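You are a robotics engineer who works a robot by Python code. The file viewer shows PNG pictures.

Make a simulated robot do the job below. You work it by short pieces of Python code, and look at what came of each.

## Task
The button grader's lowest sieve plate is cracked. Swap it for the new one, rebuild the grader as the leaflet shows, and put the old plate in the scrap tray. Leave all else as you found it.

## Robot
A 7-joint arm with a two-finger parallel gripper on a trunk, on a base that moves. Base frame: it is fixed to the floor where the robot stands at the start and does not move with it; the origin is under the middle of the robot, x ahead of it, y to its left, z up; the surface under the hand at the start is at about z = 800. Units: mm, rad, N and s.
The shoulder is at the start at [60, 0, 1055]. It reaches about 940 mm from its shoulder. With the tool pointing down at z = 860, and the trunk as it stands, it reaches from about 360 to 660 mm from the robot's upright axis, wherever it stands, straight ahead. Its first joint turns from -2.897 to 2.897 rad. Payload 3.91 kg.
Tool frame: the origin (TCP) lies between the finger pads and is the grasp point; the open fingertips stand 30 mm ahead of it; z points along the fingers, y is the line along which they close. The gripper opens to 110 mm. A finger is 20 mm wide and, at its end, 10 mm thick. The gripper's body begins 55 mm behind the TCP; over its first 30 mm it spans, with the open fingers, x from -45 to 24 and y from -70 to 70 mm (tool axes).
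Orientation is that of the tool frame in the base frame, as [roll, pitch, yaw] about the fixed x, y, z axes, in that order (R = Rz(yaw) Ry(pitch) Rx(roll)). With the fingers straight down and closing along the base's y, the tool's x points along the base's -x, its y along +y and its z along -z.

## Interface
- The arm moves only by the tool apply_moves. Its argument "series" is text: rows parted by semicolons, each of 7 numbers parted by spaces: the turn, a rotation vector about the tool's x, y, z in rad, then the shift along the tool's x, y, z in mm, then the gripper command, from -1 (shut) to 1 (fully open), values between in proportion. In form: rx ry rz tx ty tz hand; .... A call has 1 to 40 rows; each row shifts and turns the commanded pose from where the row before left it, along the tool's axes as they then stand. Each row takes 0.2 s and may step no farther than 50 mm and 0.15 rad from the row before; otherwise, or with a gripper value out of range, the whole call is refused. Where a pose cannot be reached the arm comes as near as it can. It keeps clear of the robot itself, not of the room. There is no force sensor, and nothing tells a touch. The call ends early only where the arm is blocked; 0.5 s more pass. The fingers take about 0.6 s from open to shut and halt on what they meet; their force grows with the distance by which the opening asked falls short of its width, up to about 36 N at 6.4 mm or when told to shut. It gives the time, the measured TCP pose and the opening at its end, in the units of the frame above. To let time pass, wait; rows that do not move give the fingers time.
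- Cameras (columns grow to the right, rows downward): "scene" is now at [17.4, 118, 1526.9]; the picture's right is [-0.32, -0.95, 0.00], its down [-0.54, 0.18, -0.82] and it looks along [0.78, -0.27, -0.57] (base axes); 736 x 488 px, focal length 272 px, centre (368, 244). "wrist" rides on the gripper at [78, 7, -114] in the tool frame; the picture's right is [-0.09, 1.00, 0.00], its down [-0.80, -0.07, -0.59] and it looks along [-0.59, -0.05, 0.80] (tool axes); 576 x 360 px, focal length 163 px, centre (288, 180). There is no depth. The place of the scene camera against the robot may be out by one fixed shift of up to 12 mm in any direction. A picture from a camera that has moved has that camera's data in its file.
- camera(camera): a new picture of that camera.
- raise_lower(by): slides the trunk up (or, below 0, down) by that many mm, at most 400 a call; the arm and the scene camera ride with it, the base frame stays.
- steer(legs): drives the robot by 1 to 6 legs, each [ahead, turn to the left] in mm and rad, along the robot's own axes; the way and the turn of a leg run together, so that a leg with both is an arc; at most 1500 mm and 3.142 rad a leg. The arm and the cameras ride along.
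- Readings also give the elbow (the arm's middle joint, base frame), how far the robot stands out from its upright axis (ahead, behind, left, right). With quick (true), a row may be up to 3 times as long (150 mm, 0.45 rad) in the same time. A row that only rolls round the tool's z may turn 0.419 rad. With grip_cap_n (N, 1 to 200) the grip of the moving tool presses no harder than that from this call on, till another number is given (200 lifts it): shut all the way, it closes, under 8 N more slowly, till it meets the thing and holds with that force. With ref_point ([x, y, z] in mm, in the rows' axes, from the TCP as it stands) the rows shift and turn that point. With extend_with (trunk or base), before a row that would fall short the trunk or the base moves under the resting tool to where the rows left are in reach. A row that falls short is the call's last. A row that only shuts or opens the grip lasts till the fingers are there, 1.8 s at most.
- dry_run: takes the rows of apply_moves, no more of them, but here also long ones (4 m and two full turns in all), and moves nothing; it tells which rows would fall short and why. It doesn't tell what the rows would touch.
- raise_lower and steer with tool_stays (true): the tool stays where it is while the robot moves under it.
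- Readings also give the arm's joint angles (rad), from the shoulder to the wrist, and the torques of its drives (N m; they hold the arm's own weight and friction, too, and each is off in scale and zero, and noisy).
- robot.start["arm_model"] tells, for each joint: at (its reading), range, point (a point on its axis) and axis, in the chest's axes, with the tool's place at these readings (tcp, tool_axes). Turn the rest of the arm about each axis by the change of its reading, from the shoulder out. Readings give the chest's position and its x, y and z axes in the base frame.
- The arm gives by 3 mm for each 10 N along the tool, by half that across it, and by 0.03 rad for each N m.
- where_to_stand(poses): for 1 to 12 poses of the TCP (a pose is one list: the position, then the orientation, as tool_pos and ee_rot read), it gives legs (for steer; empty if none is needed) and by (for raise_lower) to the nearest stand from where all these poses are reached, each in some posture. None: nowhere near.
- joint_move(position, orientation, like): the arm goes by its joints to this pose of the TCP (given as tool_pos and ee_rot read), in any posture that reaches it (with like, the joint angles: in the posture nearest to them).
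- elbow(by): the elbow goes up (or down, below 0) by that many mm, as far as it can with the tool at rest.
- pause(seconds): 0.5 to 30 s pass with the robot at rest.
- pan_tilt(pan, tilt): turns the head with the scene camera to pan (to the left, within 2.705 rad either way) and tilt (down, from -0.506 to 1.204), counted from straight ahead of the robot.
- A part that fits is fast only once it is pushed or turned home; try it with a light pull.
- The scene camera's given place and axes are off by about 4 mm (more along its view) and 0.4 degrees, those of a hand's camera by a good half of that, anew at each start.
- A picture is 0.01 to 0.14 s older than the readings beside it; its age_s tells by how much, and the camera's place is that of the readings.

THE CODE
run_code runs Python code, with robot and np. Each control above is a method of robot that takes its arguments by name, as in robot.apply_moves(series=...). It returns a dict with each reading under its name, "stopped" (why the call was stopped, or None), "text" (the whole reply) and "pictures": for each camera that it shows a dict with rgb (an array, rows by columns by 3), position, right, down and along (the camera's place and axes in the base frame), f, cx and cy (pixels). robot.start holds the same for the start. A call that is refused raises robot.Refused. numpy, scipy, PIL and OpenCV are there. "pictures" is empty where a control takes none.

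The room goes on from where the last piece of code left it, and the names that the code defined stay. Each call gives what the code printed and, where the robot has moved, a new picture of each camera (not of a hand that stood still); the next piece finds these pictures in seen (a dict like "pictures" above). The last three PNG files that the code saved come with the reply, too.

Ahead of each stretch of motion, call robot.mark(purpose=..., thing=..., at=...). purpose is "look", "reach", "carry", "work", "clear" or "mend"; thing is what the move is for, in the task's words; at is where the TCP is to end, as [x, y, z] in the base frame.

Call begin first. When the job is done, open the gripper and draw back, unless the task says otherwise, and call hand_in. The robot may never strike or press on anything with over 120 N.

Request:
begin()

```text
The code runs in /workdir/runs/start0.
time_s: 0.0
tool_pos: [340.7, -221.9, 1023.6]
ee_rot: [-3.14, 0.001, -3.14]
width: 110.0
joint angles: [-0.08, 0.115, -0.796, 2.204, 0.108, 0.86, -0.782]
joint torques: [-0.08, -9.09, -0.22, -5.76, -0.1, 0.17, 0.07]
elbow: [129.2, -23.3, 1428.4]
trunk travel left (down, up): [-500.0, 110.0]
robot x, y, heading: [-1.3, 3.5, -0.0]
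stands out: [399.0, 250.0, 258.0, 293.0]
chest position: [0.9, 0.1, 1053.9]
chest axes: [[1.0, 0.0, 0.0], [0.0, 1.0, 0.0], [0.0, 0.0, 1.0]]
head pan, tilt: [-0.33, 0.604]
at 0 s; pictures: scene, wrist
```

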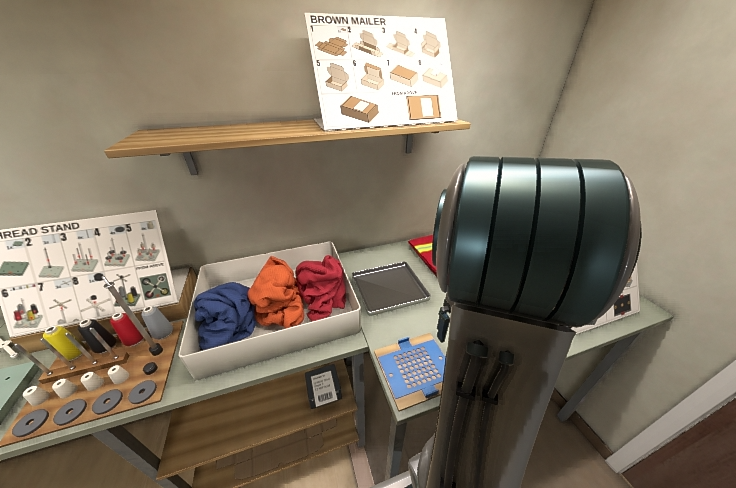

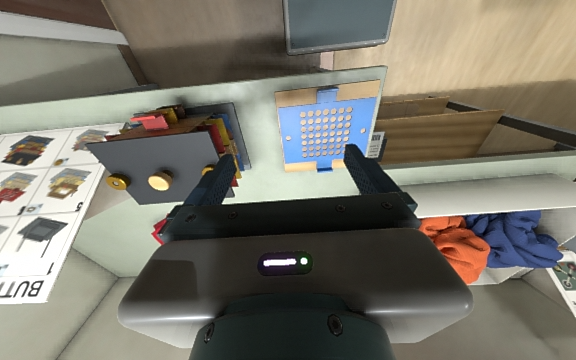

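```python
from PIL import Image
import cv2, json
print(robot.start.keys())
P=robot.start['pictures']
for k,v in P.items():
    print(k,{a:(b if a!='rgb' else b.shape) for a,b in v.items()})
print(robot.start['arm_model'])
def up(img,name,s=3,box=None,rot=False):
    a=img
    if box: a=a[box[1]:box[3],box[0]:box[2]]
    im=Image.fromarray(a).resize((a.shape[1]*s,a.shape[0]*s),Image.LANCZOS)
    if rot: im=im.rotate(180)
    im.save(name)
up(P['wrist']['rgb'],'w.png',3,rot=True)
up(P['scene']['rgb'],'s.png',2)
```

```text
dict_keys(['stopped', 'text', 'time_s', 'tool_pos', 'ee_rot', 'width', 'joint angles', 'joint torques', 'elbow', 'trunk travel left (down, up)', 'robot x, y, heading', 'stands out', 'chest position', 'chest axes', 'head pan, tilt', 'pictures', 'arm_model'])
scene {'position': array([  17.4,  118. , 1526.9]), 'right': array([-0.3236, -0.9462,  0.    ]), 'down': array([-0.5374,  0.1838, -0.8231]), 'along': array([ 0.7788, -0.2663, -0.568 ]), 'f': 271.6, 'cx': 368.0, 'cy': 244.0, 'age_s': 0.043, 'rgb': (488, 736, 3)}
wrist {'position': array([ 262.3, -214.5, 1137.6]), 'right': array([ 8.810e-02,  9.961e-01, -3.000e-04]), 'down': array([ 0.8017, -0.0707,  0.5935]), 'along': array([ 0.5911, -0.0525, -0.8049]), 'f': 162.6, 'cx': 288.0, 'cy': 180.0, 'age_s': 0.048, 'rgb': (360, 576, 3)}
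{'at': [-0.08098, 0.11467, -0.79622, 2.20418, 0.10821, 0.8601, -0.78261], 'range': [[-2.86234, 2.86234], [-1.46608, 2.05949], [-2.56563, 2.56563], [0.03491, 2.56563], [-2.86234, 2.86234], [-2.00713, 2.00713], [-3.00197, 3.00197]], 'point': [[60.0, 0.0, -159.9], [60.0, 0.0, 0.1], [73.0, 1.0, 113.3], [131.7, -21.3, 374.5], [212.1, -95.6, 329.9], [340.0, -222.7, 174.7], [340.0, -222.7, 104.7]], 'axis': [[0.0, 0.0, -1.0], [-0.0809, 0.9967, 0.0], [0.114, 0.0092, 0.9934], [0.6512, 0.7545, -0.0817], [0.5373, -0.5344, -0.6525], [0.7052, 0.709, 0.0001], [0.0, 0.0002, -1.0]], 'slides': [False, False, False, False, False, False, False], 'tcp': [340.0, -222.7, -30.3], 'tool_axes': [[-1.0, 0.0001, 0.0], [0.0001, 1.0, 0.0002], [0.0, 0.0002, -1.0]]}
at 0 s; pictures: w.png, s.png
```

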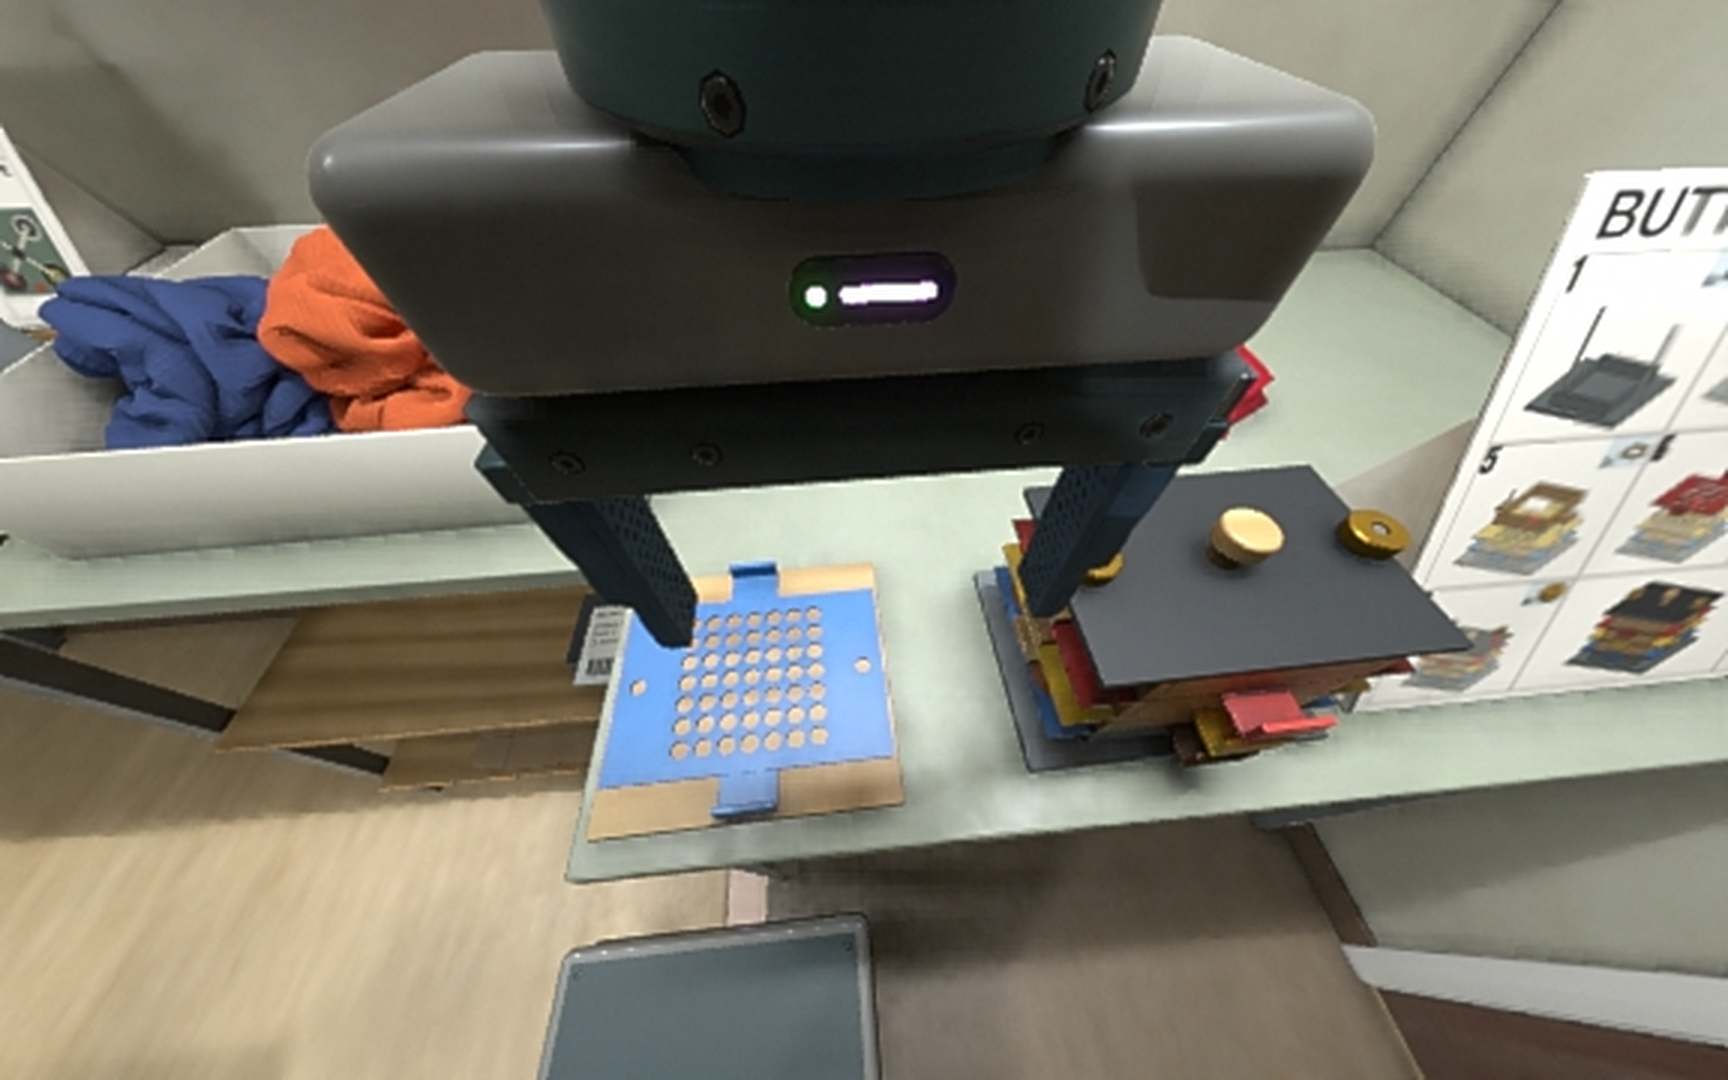

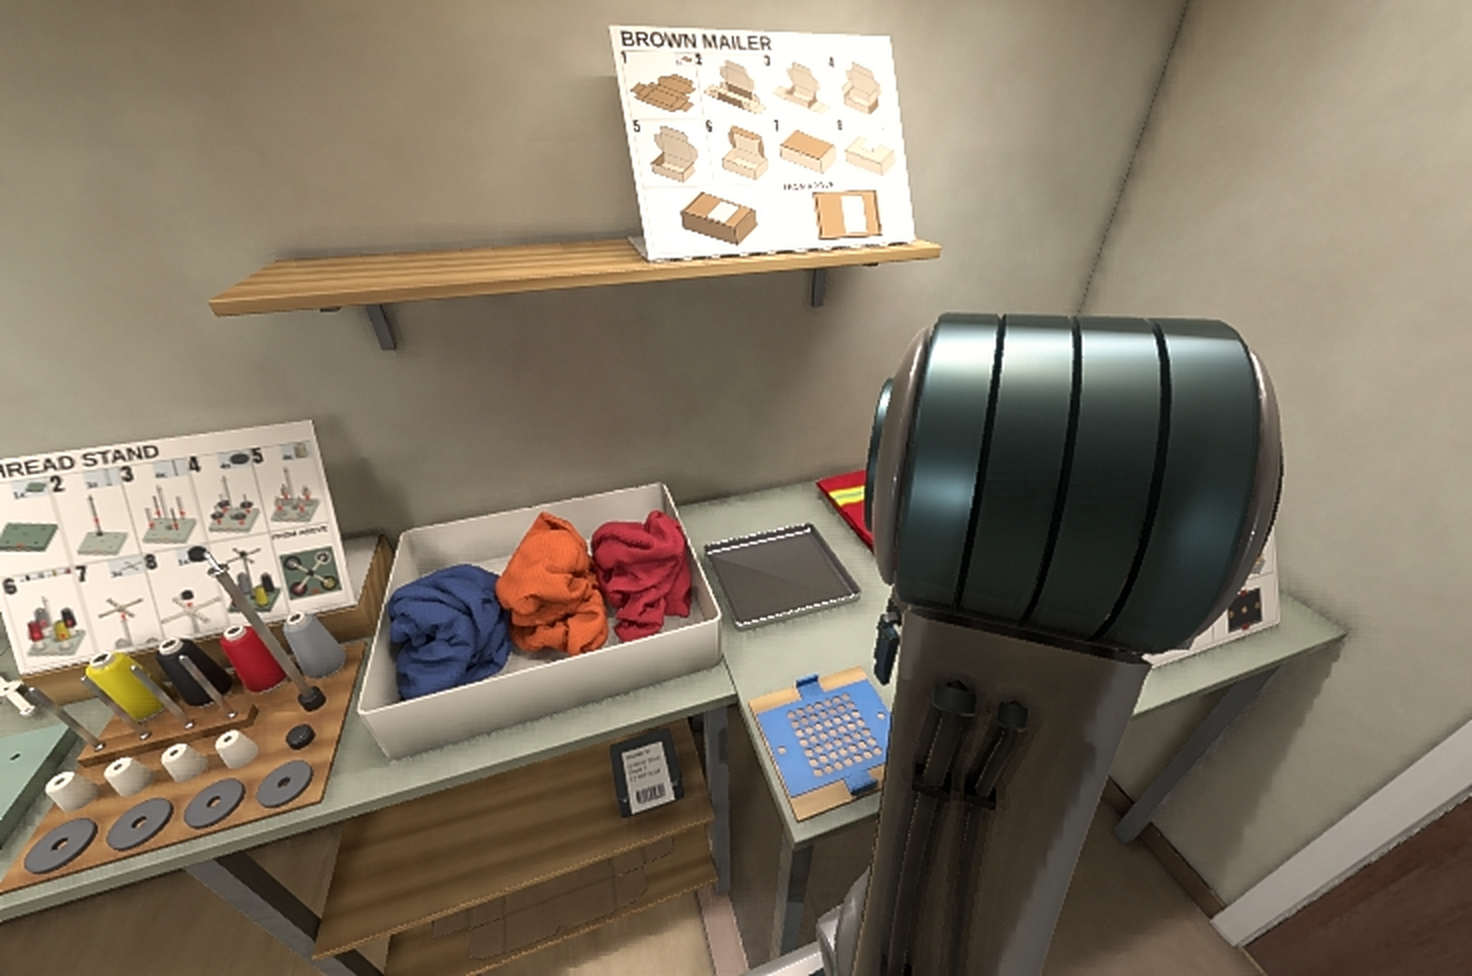

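```python
from scipy.spatial.transform import Rotation as Rot
def ray(p,u,v):
    d=np.array(p['along'])+(u-p['cx'])/p['f']*np.array(p['right'])+(v-p['cy'])/p['f']*np.array(p['down'])
    return np.array(p['position'],float),d/np.linalg.norm(d)
def onz(p,u,v,z):
    o,d=ray(p,u,v); return o+d*(z-o[2])/d[2]
def proj(p,X):
    X=np.asarray(X,float); d=X-np.array(p['position'])
    a=d@np.array(p['along'])
    return np.stack([p['cx']+p['f']*(d@np.array(p['right']))/a, p['cy']+p['f']*(d@np.array(p['down']))/a],-1)
def tri(obs):
    A=np.zeros((3,3));b=np.zeros(3)
    rs=[ray(*o) for o in obs]
    for o,d in rs:
        M=np.eye(3)-np.outer(d,d);A+=M;b+=M@o
    X=np.linalg.solve(A,b)
    return X,[float(np.linalg.norm(np.cross(X-o,d))) for o,d in rs]
np.set_printoptions(precision=1,suppress=True)
W0=P['wrist'];S0=P['scene']
def wr(x,y): return (576-x/3,360-y/3)
for n,(x,y) in dict(tablecorner=(568,880),tableedge=(1728,770),boardBL=(588,840),boardBR=(903,803),boardTR=(873,563),baseBL=(1030,770),baseTL=(977,572),leafBL=(1355,710),leafB=(1728,675),farcorner=(1372,248),wall=(1510,335)).items():
    print(n,onz(W0,*wr(x,y),800))
for n,(x,y) in dict(tablecorner=(795,842),rightcorner=(1347,632),boardBL=(797,820),boardTL=(750,703),boardTR=(862,667),trayBL=(738,628),trayBR=(860,595),trayTR=(812,524),trayTL=(705,545),leafBR=(1280,622),vest=(818,483),vest2=(872,550),backedge=(690,505)).items():
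    print(n,onz(S0,x/2,y/2,800))
print(tri([(W0,*wr(568,880)),(S0,795/2,842/2)]))
print(tri([(W0,*wr(588,840)),(S0,797/2,820/2)]))
print(tri([(W0,*wr(873,563)),(S0,862/2,667/2)]))
```

```text
tablecorner [286.1 -48.  800. ]
tableedge [ 280.1 -769.8  800. ]
boardBL [305.  -54.5 800. ]
boardBR [ 307.9 -242.7  800. ]
boardTR [ 485.9 -241.9  800. ]
baseBL [ 319.3 -326.   800. ]
baseTL [ 469.6 -326.   800. ]
leafBL [ 336.7 -558.5  800. ]
leafB [ 336.6 -840.9  800. ]
farcorner [  998.1 -1065.2   800. ]
wall [  755.8 -1066.8   800. ]
tablecorner [276.3 -46.1 800. ]
rightcorner [  269.2 -1067.2   800. ]
boardBL [298.4 -58.6 800. ]
boardTL [471.  -59.2 800. ]
boardTR [ 473.6 -250.3  800. ]
trayBL [612.9 -89.2 800. ]
trayBR [ 613.8 -326.1  800. ]
trayTR [ 832.3 -333.3  800. ]
trayTL [840.4 -96.4 800. ]
leafBR [ 321.1 -983.6  800. ]
vest [ 970.6 -414.9  800. ]
vest2 [ 716.3 -411.5  800. ]
backedge [ 983.8 -102.9  800. ]
(array([282.8, -46.4, 793. ]), [4.041505572566393, 4.041505572566274])
(array([301.3, -57.1, 802.1]), [3.662894079526137, 3.6628940795261324])
(array([ 463.5, -239.3,  825. ]), [4.839447138833049, 4.8394471388331475])
at 0 s; pictures: none, as the robot has not moved
```

```python
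def onplane(p,u,v,ax,val):
    o,d=ray(p,u,v); return o+d*(val-o[ax])/d[ax]
print('leaf top',onplane(W0,*wr(1590,172),1,-558))
for z in (900,920,940,960):
    print(z,[onz(W0,*wr(*c),z) for c in [(1100,688),(1472,648),(1310,465),(1025,488)]])
robot.mark(purpose="look",thing="floor beside the table",at=[340.7,-221.9,1023.6])
r=robot.pan_tilt(pan=-2.2,tilt=0.95)
print(r['text'])
```

```text
leaf top [ 492.6 -558.  1060.5]
900 [array([ 335.9, -338.3,  900. ]), array([ 339.4, -539. ,  900. ]), array([ 473.4, -538.9,  900. ]), array([ 469.8, -339.1,  900. ])]
920 [array([ 329.7, -327.8,  920. ]), array([ 332.9, -511.7,  920. ]), array([ 455.6, -511.6,  920. ]), array([ 452.3, -328.6,  920. ])]
940 [array([ 323.5, -317.4,  940. ]), array([ 326.4, -484.4,  940. ]), array([ 437.9, -484.3,  940. ]), array([ 434.8, -318.1,  940. ])]
960 [array([ 317.3, -307. ,  960. ]), array([ 319.9, -457.1,  960. ]), array([ 420.1, -457. ,  960. ]), array([ 417.4, -307.6,  960. ])]
time_s: 2.2
tool_pos: [340.7, -221.9, 1023.6]
ee_rot: [-3.14, 0.001, -3.14]
width: 110.0
joint angles: [-0.08, 0.115, -0.796, 2.204, 0.108, 0.86, -0.782]
joint torques: [-0.16, -9.2, -0.21, -5.64, -0.13, 0.19, 0.08]
elbow: [129.2, -23.3, 1428.4]
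trunk travel left (down, up): [-500.0, 110.0]
robot x, y, heading: [-1.3, 3.5, -0.0]
stands out: [399.0, 250.0, 258.0, 293.0]
chest position: [0.9, 0.1, 1053.9]
chest axes: [[1.0, 0.0, 0.0], [0.0, 1.0, 0.0], [0.0, 0.0, 1.0]]
head pan, tilt: [-2.199, 0.949]
at 2 s; pictures: scene, wrist
```

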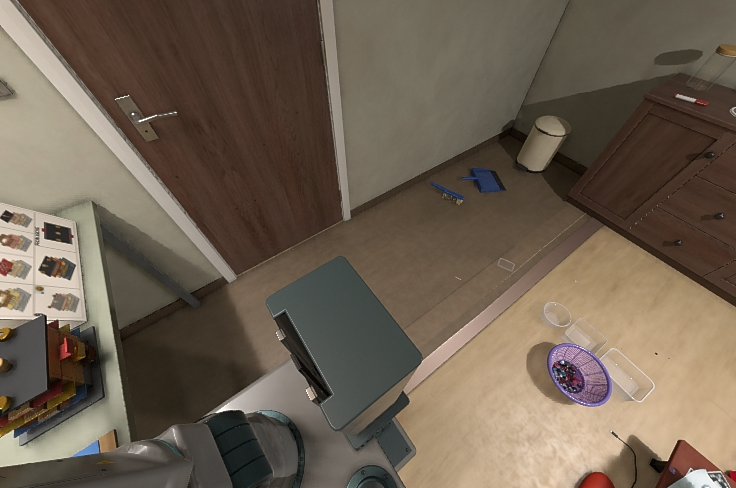

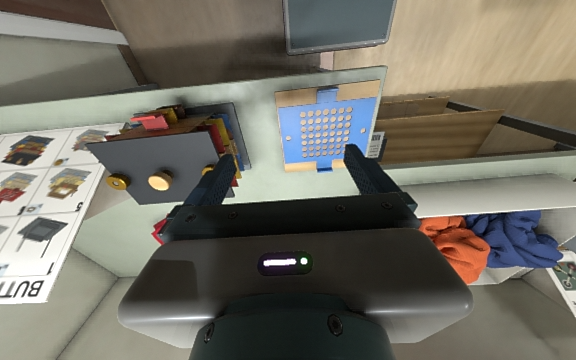

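```python
S1=seen['scene']
print({a:b for a,b in S1.items() if a!='rgb'})
for n,(x,y) in dict(colander=(578,378),colL=(550,372),tub=(557,314),tub2=(626,375),red=(596,478),cable=(614,432),small=(506,264),door1=(235,281),door2=(349,219),leg=(197,303),strip1=(420,385),strip2=(600,225),cab=(570,200),brush=(450,195)).items():
    print(n,onz(S1,x,y,0))
up(S1['rgb'],'s.png',6,box=(0,190,140,470))
```

```text
{'position': array([-123.7,   84.9, 1495.6]), 'right': array([-0.8,  0.6,  0. ]), 'down': array([ 0.5,  0.7, -0.6]), 'along': array([-0.3, -0.5, -0.8]), 'f': 271.6, 'cx': 368.0, 'cy': 244.0, 'age_s': 0.023}
colander [-1119.    502.9    -0. ]
colL [-1030.6   404.5     0. ]
tub [-1338.5   251.2    -0. ]
tub2 [-1327.6   637.4     0. ]
red [-817.6  754.5    0. ]
cable [-1039.4   719.7     0. ]
small [-1378.8  -132.4     0. ]
door1 [   76.  -1037.1     0. ]
door2 [ -772.8 -1043.7     0. ]
leg [  307.8 -1026.8     0. ]
strip1 [-457.9   61.7    0. ]
strip2 [-2190.1    54.9     0. ]
cab [-2249.7  -208.4     0. ]
brush [-1545.1  -786.9     0. ]
at 2 s; pictures: s.png
```

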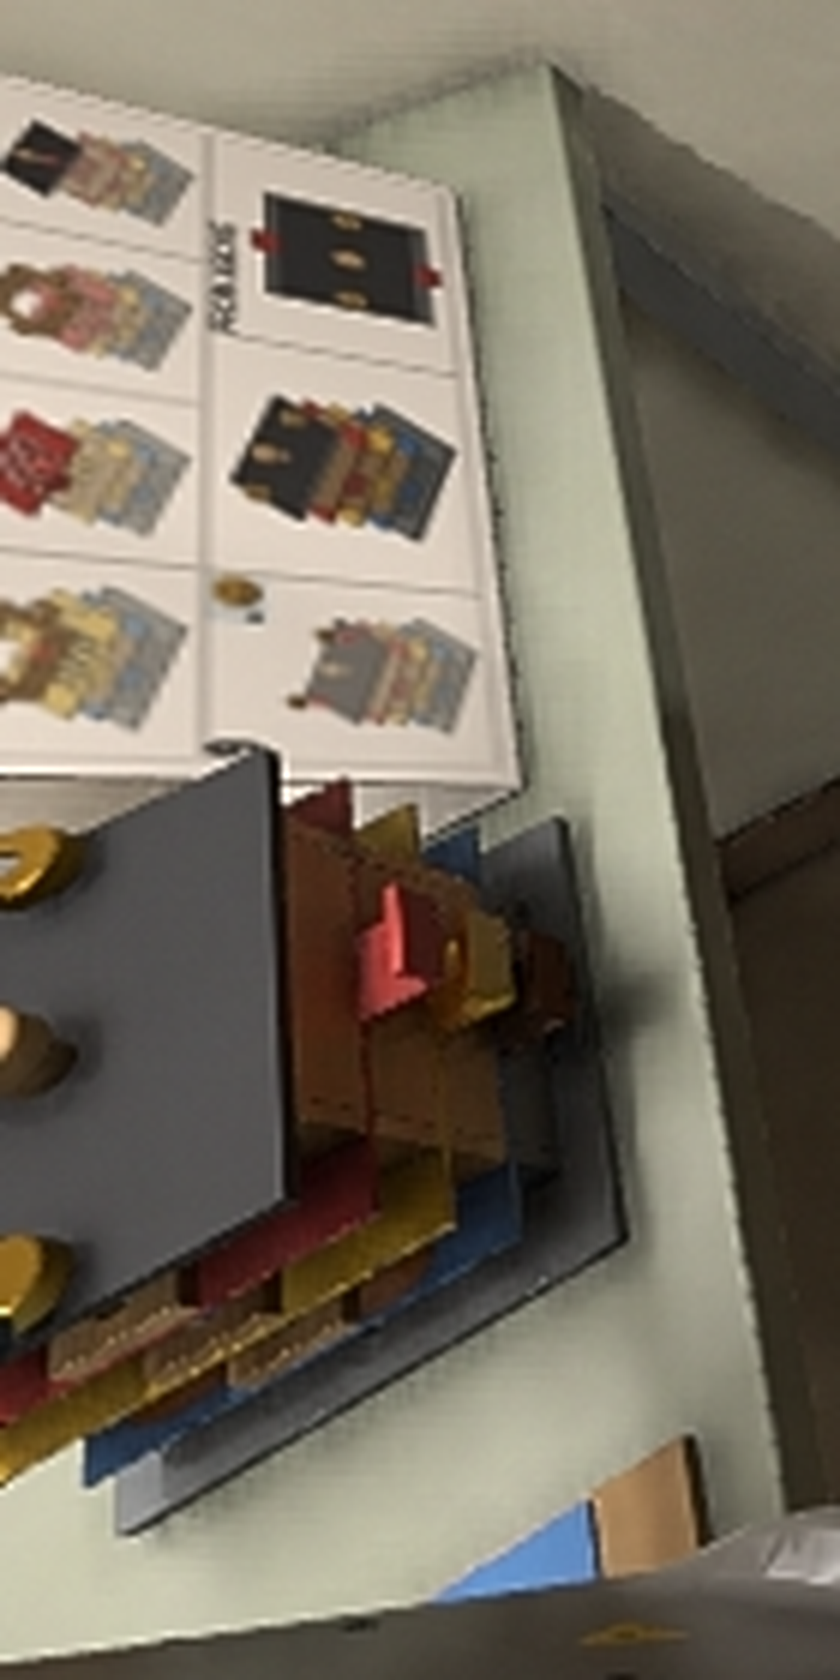

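```python
AM=robot.start['arm_model']
q0=np.array(AM['at']);RNG=np.array(AM['range']);PT=np.array(AM['point']);AX=np.array(AM['axis'])
def fk(q,full=False):
    R=np.eye(3);t=np.zeros(3);pts=[]
    for i in range(7):
        pts.append(R@PT[i]+t)
        Ri=Rot.from_rotvec(AX[i]/np.linalg.norm(AX[i])*(q[i]-q0[i])).as_matrix()
        t=t+R@(PT[i]-Ri@PT[i]);R=R@Ri
    p=R@np.array(AM['tcp'])+t;Rt=R@np.array(AM['tool_axes']).T
    return (p,Rt,np.array(pts)) if full else (p,Rt)
def Rdown(psi):
    # psi=0: start orientation (camera on the robot's side); psi = turn about base z
    return Rot.from_euler('z',psi).as_matrix()@np.diag([-1.,1,-1])
from scipy.optimize import least_squares
def ik(p,R,base,zc=1054,qi=None):
    Rb=Rot.from_euler('z',base[2]).as_matrix()
    pc=Rb.T@(np.array(p)-[base[0],base[1],zc]);Rc=Rb.T@R
    qi=q0 if qi is None else qi
    def f(q):
        a,b=fk(q)
        return np.r_[a-pc,200*Rot.from_matrix(b@Rc.T).as_rotvec(),0.5*(q[2]-qi[2])]
    s=least_squares(f,np.clip(qi,RNG[:,0]+.01,RNG[:,1]-.01),bounds=(RNG[:,0],RNG[:,1]))
    return s.x,np.linalg.norm(s.fun[:6])
np.set_printoptions(precision=2,suppress=True,linewidth=150)
for base in [(-40,-330,-0.8),(0,-330,-0.6)]:
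    print(base)
    for n,p in dict(near=(310,-420,840),nearhi=(310,-420,1000),far=(480,-420,840),nut=(395,-497,935),pileN=(515,-440,820),pileF=(685,-440,820),pileFhi=(685,-440,990),tray=(640,-210,830),trayF=(810,-210,830),newN=(305,-150,820)).items():
        q,e=ik(p,Rdown(0),base);print(n,q,round(e,1))
print(tri([(W0,*wr(1100,688)),(S1,0+290/6,190+1197/6)]),tri([(W0,*wr(1472,648)),(S1,275/6,190+752/6)]))
print(tri([(W0,*wr(1030,770)),(S1,625/6,190+1240/6)]),tri([(W0,*wr(1355,710)),(S1,520/6,190+790/6)]))
```

```text
(-40, -330, -0.8)
near [-1.36  0.61 -0.8   2.47  1.14  0.47 -1.23] 0.0
nearhi [-1.44  0.02 -0.8   2.37  0.02  0.76 -0.18] 0.0
far [-1.3   0.86 -0.8   1.92  0.9   0.76 -0.83] 0.0
nut [-1.16  0.48 -0.8   2.13  0.52  0.73 -0.78] 0.0
pileN [-1.24  0.97 -0.8   1.78  0.94  0.82 -0.84] 0.0
pileF [-1.01  1.3  -0.8   0.92  0.84  1.19 -0.45] 0.0
pileFhi [-0.98  1.08 -0.8   0.81  0.69  1.45 -0.37] 0.0
tray [-1.42  1.21 -0.8   1.12  0.84  1.12 -0.17] 0.0
trayF [-1.05  1.52 -0.55  0.21  0.57  1.22  0.14] 63.9
newN [-2.11  0.77 -0.8   2.27  1.13  0.58 -0.38] 0.0
(0, -330, -0.6)
near [ 0.54  0.74  1.04  2.57 -1.31  0.64  1.04] 10.1
nearhi [-1.24 -0.14 -0.8   2.49 -0.15  0.76 -0.05] 0.0
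far [-1.11  0.79 -0.8   2.08  0.94  0.68 -0.93] 0.0
nut [-0.93  0.38 -0.8   2.26  0.45  0.66 -0.8 ] 0.0
pileN [-1.05  0.9  -0.8   1.95  0.98  0.74 -0.96] 0.0
pileF [-0.89  1.19 -0.8   1.23  0.86  1.07 -0.59] 0.0
pileFhi [-0.87  0.94 -0.8   1.14  0.64  1.3  -0.47] 0.0
tray [-1.31  1.11 -0.8   1.38  0.86  1.01 -0.27] 0.0
trayF [-0.85  1.51 -0.58  0.21  0.59  1.35  0.14] 29.6
newN [-2.    0.72 -0.8   2.41  1.24  0.52 -0.45] 0.0
(array([ 335.22, -341.16,  899.92]), [2.755272529472255, 2.7552725294723217]) (array([ 336.92, -532.1 ,  901.19]), [3.389741044800532, 3.3897410448006733])
(array([ 321.15, -332.68,  784.45]), [1.7135984105385482, 1.7135984105383946]) (array([ 338.95, -569.16,  783.51]), [4.333403771857188, 4.3334037718570775])
at 2 s; pictures: none, as the robot has not moved
```

```python
robot.mark(purpose="reach",thing="button grader",at=[58,-721,1024])
robot.pan_tilt(pan=0.1,tilt=1.0)
r=robot.steer(legs=[[-390,0],[0,-0.75],[480,0]])
print(r['text'])
```

```text
time_s: 11.5
tool_pos: [62.6, -723.7, 1024.6]
ee_rot: [3.141, -0.003, 2.394]
width: 110.0
joint angles: [-0.08, 0.115, -0.796, 2.203, 0.108, 0.862, -0.782]
joint torques: [0.22, -10.29, -0.43, -5.49, -0.2, 0.18, 0.09]
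elbow: [50.0, -432.9, 1429.1]
trunk travel left (down, up): [-500.0, 110.0]
robot x, y, heading: [-36.1, -330.3, -0.751]
stands out: [400.0, 255.0, 258.0, 293.0]
chest position: [-34.8, -330.6, 1054.0]
chest axes: [[0.7343, -0.6788, -0.0007], [0.6788, 0.7343, 0.0], [0.0005, -0.0005, 1.0]]
head pan, tilt: [0.099, 1.0]
at 12 s; pictures: scene, wrist
```

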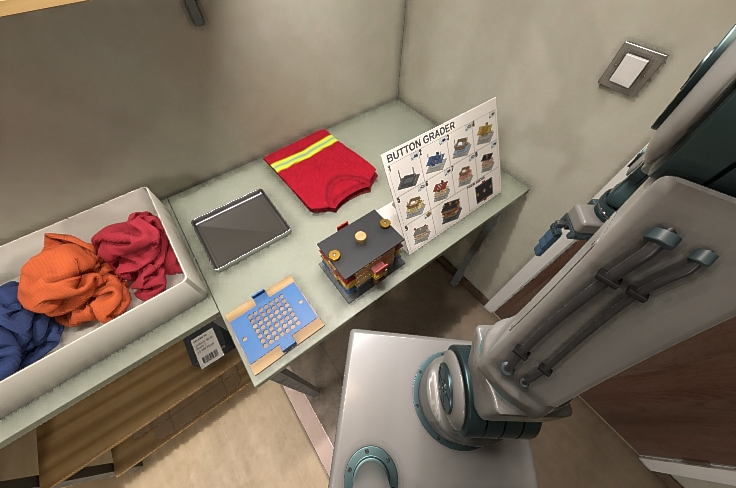

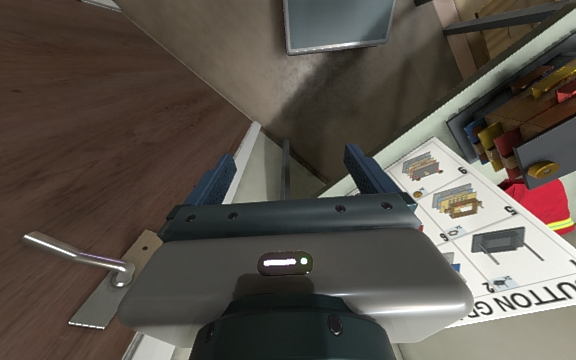

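```python
S2=seen['scene'];W2=seen['wrist']
print({a:b for a,b in S2.items() if a!='rgb'})
def avgcam(cam,n=6):
    ps=[robot.camera(camera=cam)['pictures'][cam] for i in range(n)]
    p=dict(ps[-1]);p['rgb']=np.clip(np.mean([q['rgb'].astype(float) for q in ps],0)+.5,0,255).astype(np.uint8);return p
S2=avgcam('scene');W2=avgcam('wrist')
up(S2['rgb'],'s.png',7,box=(300,90,520,310))
up(W2['rgb'],'w.png',6,box=(380,40,576,330),rot=True)
def ortho(p,O,ex,ey,w,h,s,name=None,grid=None):
    O=np.array(O,float);ex=np.array(ex,float);ey=np.array(ey,float)
    a,b=np.meshgrid(np.arange(int(w*s))/s,np.arange(int(h*s))/s)
    X=O+a[...,None]*ex+b[...,None]*ey
    uv=proj(p,X).astype(np.float32)-0.5
    im=cv2.remap(p['rgb'],uv[...,0],uv[...,1],cv2.INTER_CUBIC)
    if name: Image.fromarray(im).save(name)
    return im
def top(p,x0,x1,y0,y1,z,s,name=None,g=50):
    # picture: up = +x, left = +y
    im=ortho(p,(x1,y1,z),(0,-1,0),(-1,0,0),y1-y0,x1-x0,s).copy()
    if g:
        for x in range(int(np.ceil(x0/g))*g,int(x1)+1,g):
            v=int((x1-x)*s);cv2.line(im,(0,v),(12,v),(0,0,0),1);cv2.putText(im,str(x),(14,v+4),0,0.45,(0,0,0),1)
            for y in range(int(np.ceil(y0/g))*g,int(y1)+1,g):
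                cv2.drawMarker(im,(int((y1-y)*s),v),(255,0,255),cv2.MARKER_CROSS,7,1)
        for y in range(int(np.ceil(y0/g))*g,int(y1)+1,g):
            u=int((y1-y)*s);cv2.putText(im,str(y),(u-18,14),0,0.45,(0,0,0),1)
    if name: Image.fromarray(im).save(name)
    return im
_=top(S2,220,1020,-1080,0,800,1.4,'t.png')
```

```text
{'position': array([  72.5, -214. , 1491.5]), 'right': array([-0.6, -0.8, -0. ]), 'down': array([-0.67,  0.51, -0.54]), 'along': array([ 0.43, -0.33, -0.84]), 'f': 271.6, 'cx': 368.0, 'cy': 244.0, 'age_s': 0.025}
at 12 s; pictures: s.png, w.png, t.png
```

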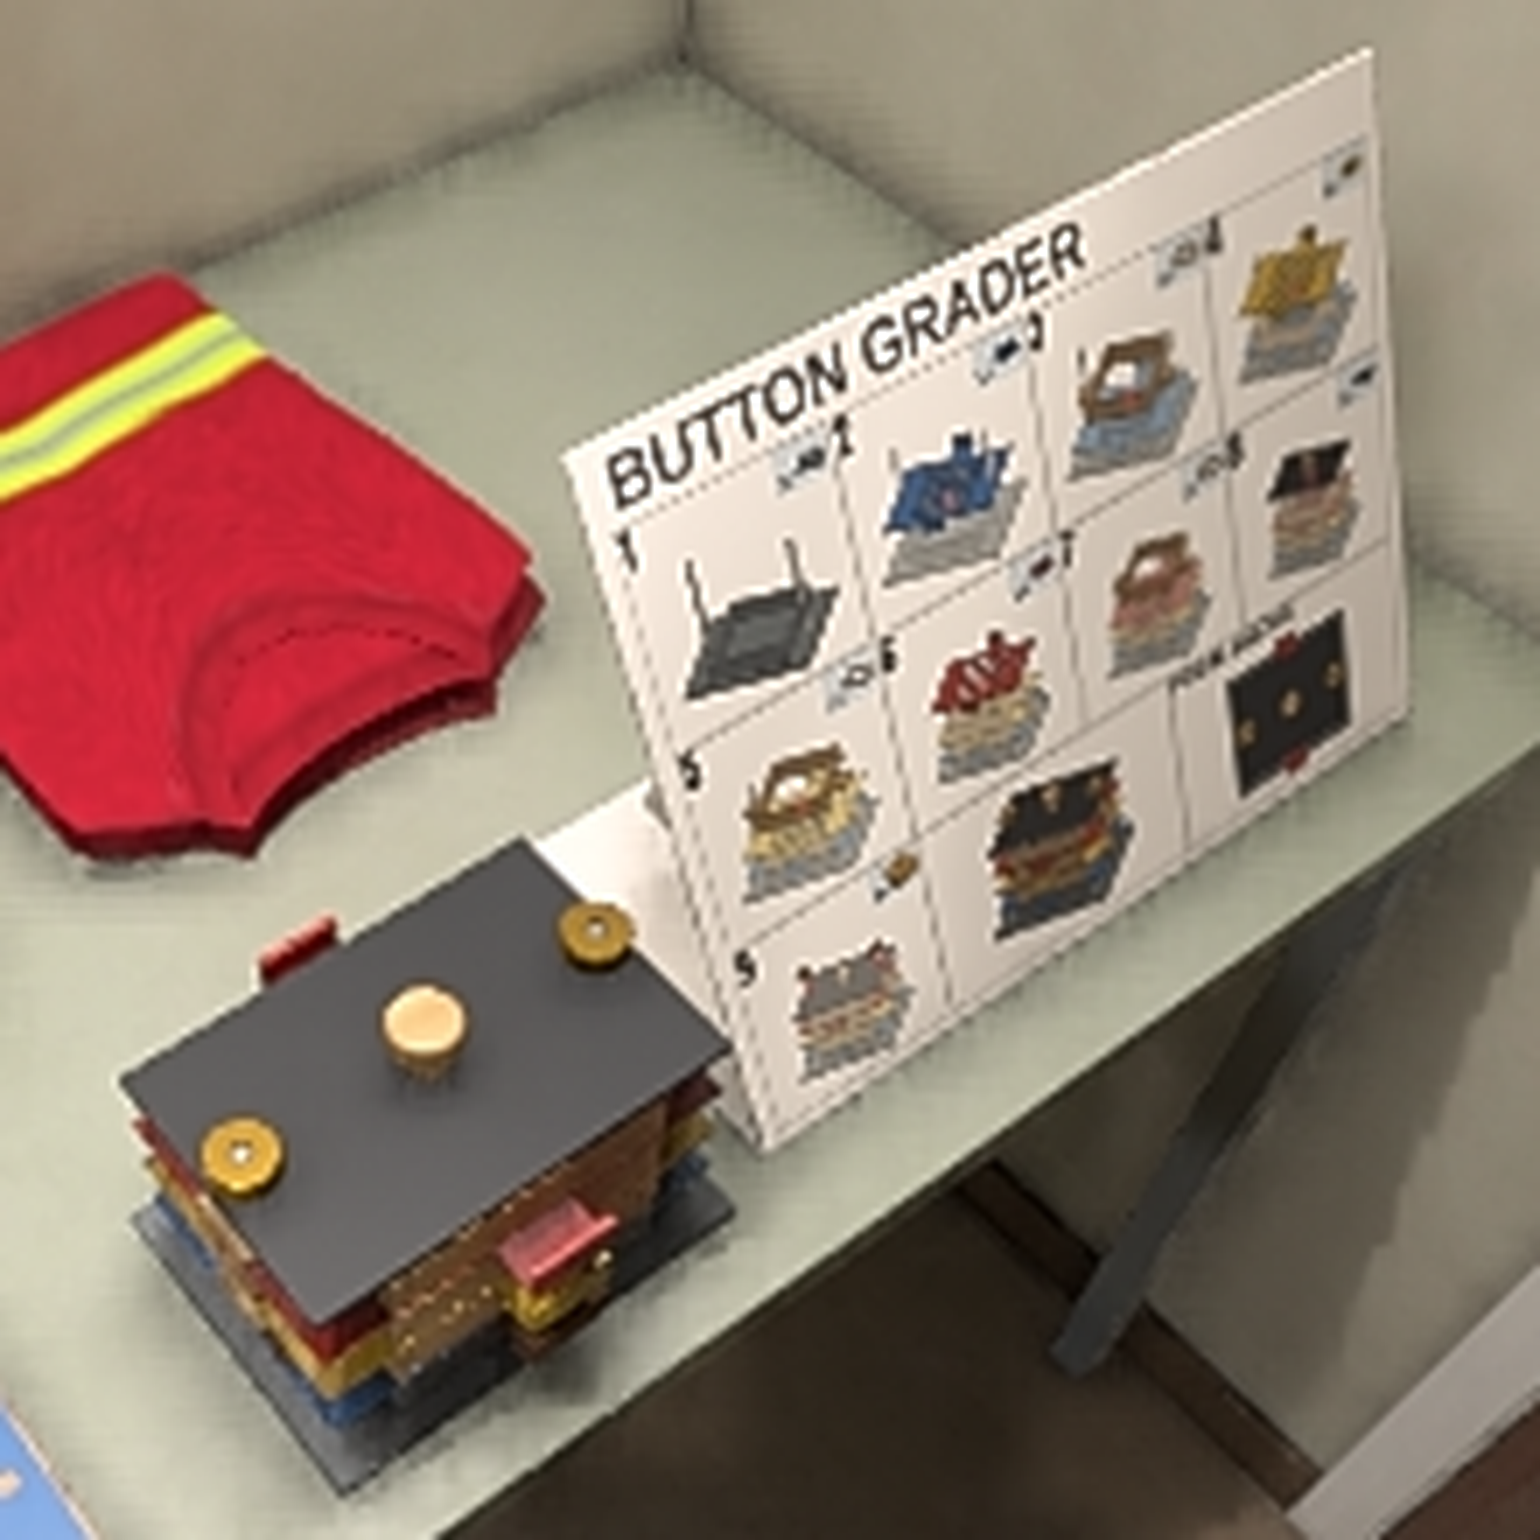

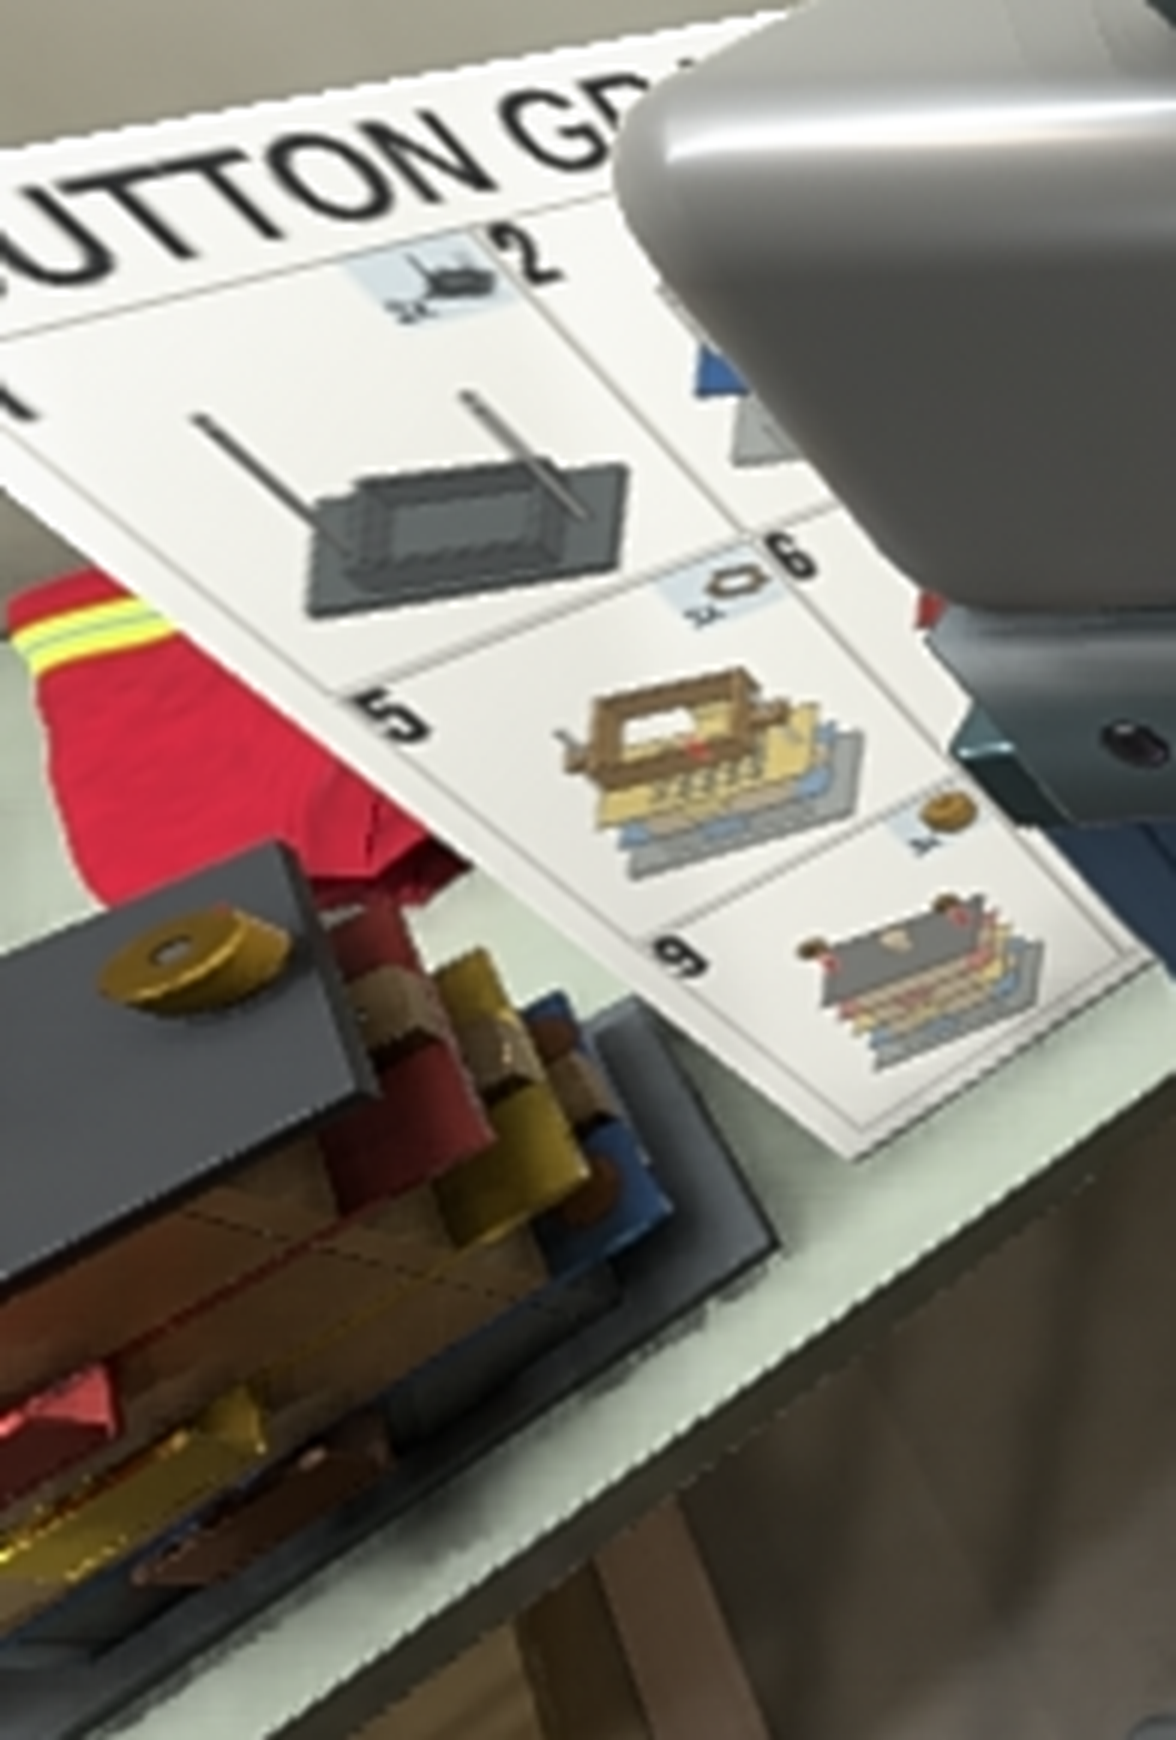

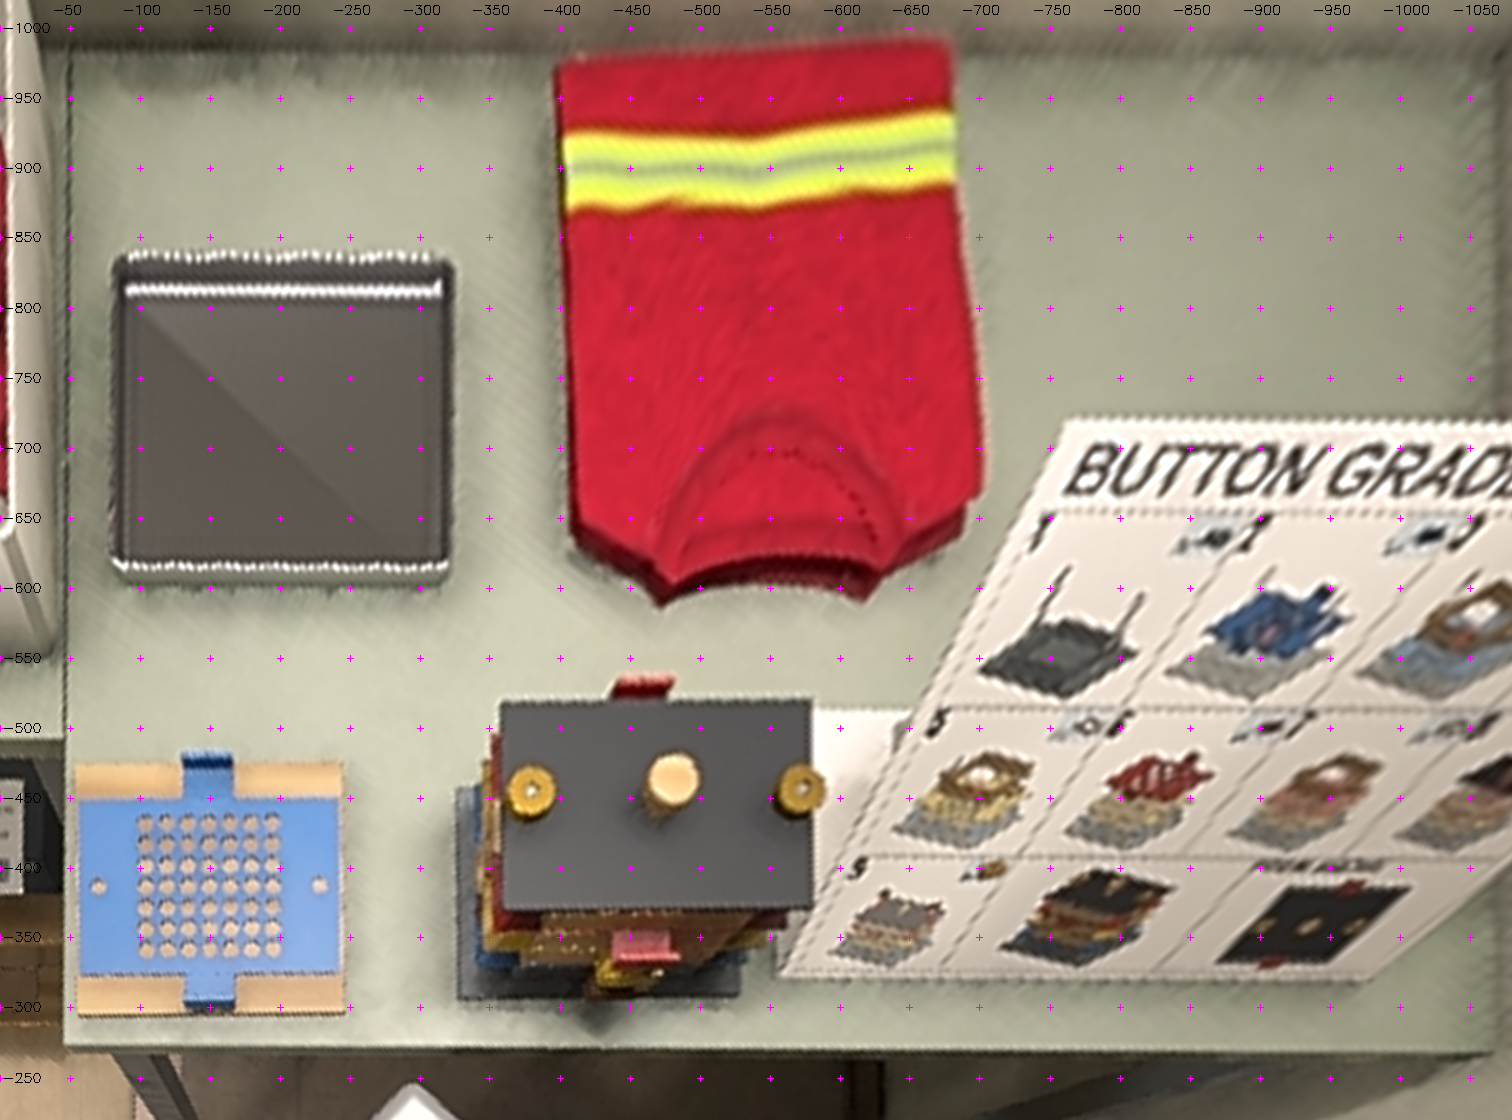

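```python
def Rof(r): return Rot.from_euler('xyz',r['ee_rot']).as_matrix()
def psi_of(R): return np.arctan2(-R[1,0],-R[0,0])
class St: pass
st=St(); st.p=np.array(r['tool_pos'],float); st.R=Rof(r); st.w=110.; st.psi=psi_of(st.R); st.last=r
def h_of(w): return float(np.clip(2*w/110-1,-1,1))
def rows_from(poses,p,R):
    out=[]
    for (pn,Rn,w) in poses:
        rv=Rot.from_matrix(R.T@Rn).as_rotvec(); d=R.T@(pn-p)
        out.append(' '.join('%.5f'%x for x in rv)+' '+' '.join('%.3f'%x for x in d)+' %.4f'%h_of(w))
        p,R=pn,Rn
    return out
def plan(wps,v=45.,wv=0.14,blend=25.,v_end=8.,v0=12.,acc=14.,start=None):
    """wps: list of (x,y,z,psi,width[,vmax]); smooth path with rounded corners"""
    s0=np.r_[st.p,st.psi,st.w] if start is None else np.array(start,float)
    Q=[s0]+[np.array(w[:5],float) for w in wps]; V=[(w[5] if len(w)>5 else v) for w in wps]
    k=v/wv
    def L(a,b): return max(np.linalg.norm(b[:3]-a[:3]),abs(b[3]-a[3])*k,1e-6)
    pts=[Q[0]];vs=[V[0]]
    def seg(a,b,vv):
        n=max(1,int(L(a,b)/0.5))
        for t in np.arange(1,n+1)/n: pts.append(a+(b-a)*t);vs.append(vv)
    cur=Q[0]
    for i in range(1,len(Q)):
        if i<len(Q)-1:
            bl=blend[i-1] if hasattr(blend,'__len__') else blend
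            b=min(bl,0.5*L(Q[i-1],Q[i]),0.5*L(Q[i],Q[i+1]))
            a=Q[i]+(Q[i-1]-Q[i])*b/L(Q[i-1],Q[i]); c=Q[i]+(Q[i+1]-Q[i])*b/L(Q[i],Q[i+1])
            seg(cur,a,V[i-1]); n=max(2,int(b*4))
            for t in np.arange(1,n+1)/n: pts.append((1-t)**2*a+2*t*(1-t)*Q[i]+t*t*c);vs.append(V[i-1]*(1-t)+V[i]*t)
            cur=c
        else: seg(cur,Q[i],V[i-1])
    pts=np.array(pts);vs=np.array(vs,float)
    ds=np.array([L(pts[i],pts[i+1]) for i in range(len(pts)-1)])
    vs[0]=min(vs[0],v0);vs[-1]=min(vs[-1],v_end)
    for i in range(1,len(vs)): vs[i]=min(vs[i],np.sqrt(vs[i-1]**2+2*acc*ds[i-1]))
    for i in range(len(vs)-2,-1,-1): vs[i]=min(vs[i],np.sqrt(vs[i+1]**2+2*acc*ds[i]))
    T=np.r_[0,np.cumsum(ds/(0.5*(vs[1:]+vs[:-1])))]
    n=max(1,int(np.ceil(T[-1]-1e-6)))
    tt=np.arange(1,n+1)/n*T[-1]
    return np.stack([np.interp(tt,T,pts[:,j]) for j in range(5)],1)
TILT=np.eye(3)
def toposes(A): return [(a[:3],Rdown(a[3])@TILT,a[4]) for a in A]
def dry(A):
    rows=rows_from(toposes(A),st.p,st.R)
    return robot.dry_run(series=';'.join(rows[:40]))['text']
LOG=[]
def report(r):
    e=np.array(r['tool_pos'])-st.p; er=Rot.from_matrix(Rof(r)@st.R.T).as_rotvec()
    print('t=%.1f'%r['time_s'],'cmd',st.p,'psi %.3f'%st.psi,'| err',e,'rot(mrad)',(er*1000).round(0),'w',r['width'],'stopped',r['stopped'])
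    print('   q',r['joint angles'],'tq',r['joint torques'],'elbow',r['elbow'],'chest z',r['chest position'][2])
def run(A,quiet=False,**kw):
    A=np.array(A,float);i=0
    while i<len(A):
        B=A[i:i+40];ps=toposes(B)
        r=robot.apply_moves(series=';'.join(rows_from(ps,st.p,st.R)),**kw)
        st.p,st.R,st.w=ps[-1][0].copy(),ps[-1][1],ps[-1][2];st.psi=B[-1][3];st.last=r;LOG.append((st.p.copy(),st.psi,st.w,{k:v for k,v in r.items() if k!='pictures'}))
        if r['stopped']:
            print('STOPPED',r['text']);report(r);raise RuntimeError('stopped')
        i+=40
    if not quiet: report(r)
    return r
def go(wps,**kw):
    k2={k:kw.pop(k) for k in ('grip_cap_n','quiet') if k in kw}
    return run(plan(wps,**kw),**k2)
A=plan([(235,-530,1015,-0.4,80)])
print(A);print(dry(A))
A=plan([(235,-530,1015,-0.4,80),(390,-350,990,-1.0,50)])
print(dry(A))
```

```text
[[  74.62 -710.2  1023.93   -0.72  107.91]
 [  95.29 -686.97 1022.78   -0.68  104.31]
 [ 123.28 -655.52 1021.22   -0.63   99.44]
 [ 152.12 -623.12 1019.62   -0.57   94.42]
 [ 180.96 -590.71 1018.01   -0.51   89.4 ]
 [ 207.43 -560.97 1016.53   -0.46   84.8 ]
 [ 225.54 -540.62 1015.53   -0.42   81.65]
 [ 235.   -530.   1015.     -0.4    80.  ]]
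every row is in reach
every row is in reach
at 12 s; pictures: scene, wrist
```

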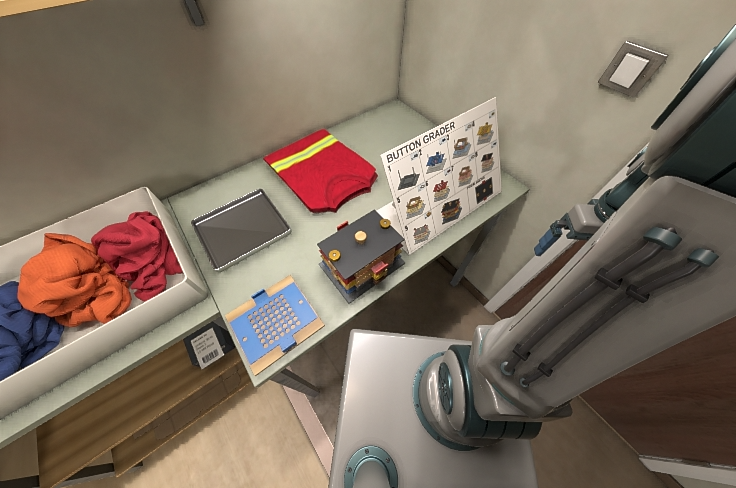

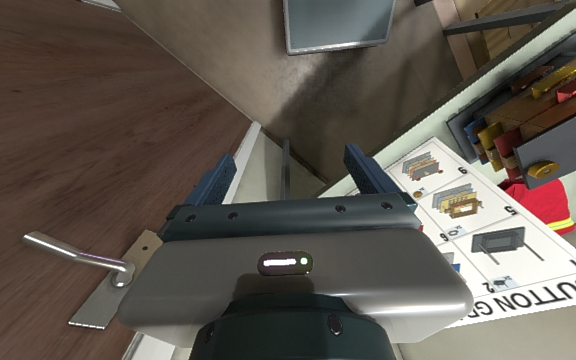

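```python
robot.mark(purpose="reach",thing="left nut of the grader",at=[265,-530,1010])
r=go([(265,-530,1010,-0.5,80)])
W3=avgcam('wrist',4);S3=avgcam('scene',4)
up(W3['rgb'],'w.png',3,rot=True)
```

```text
t=13.9 cmd [ 265. -530. 1010.] psi -0.500 | err [-0.3  1.5 -0.5] rot(mrad) [-5. -2.  0.] w 79.8 stopped None
   q [-0.508, -0.031, -0.307, 2.386, -0.019, 0.782, -0.035] tq [-0.65, -8.1, 0.6, -5.42, 0.06, 0.06, 0.11] elbow [26.6, -385.6, 1435.1] chest z 1055.2
at 14 s; pictures: scene, wrist, w.png
```

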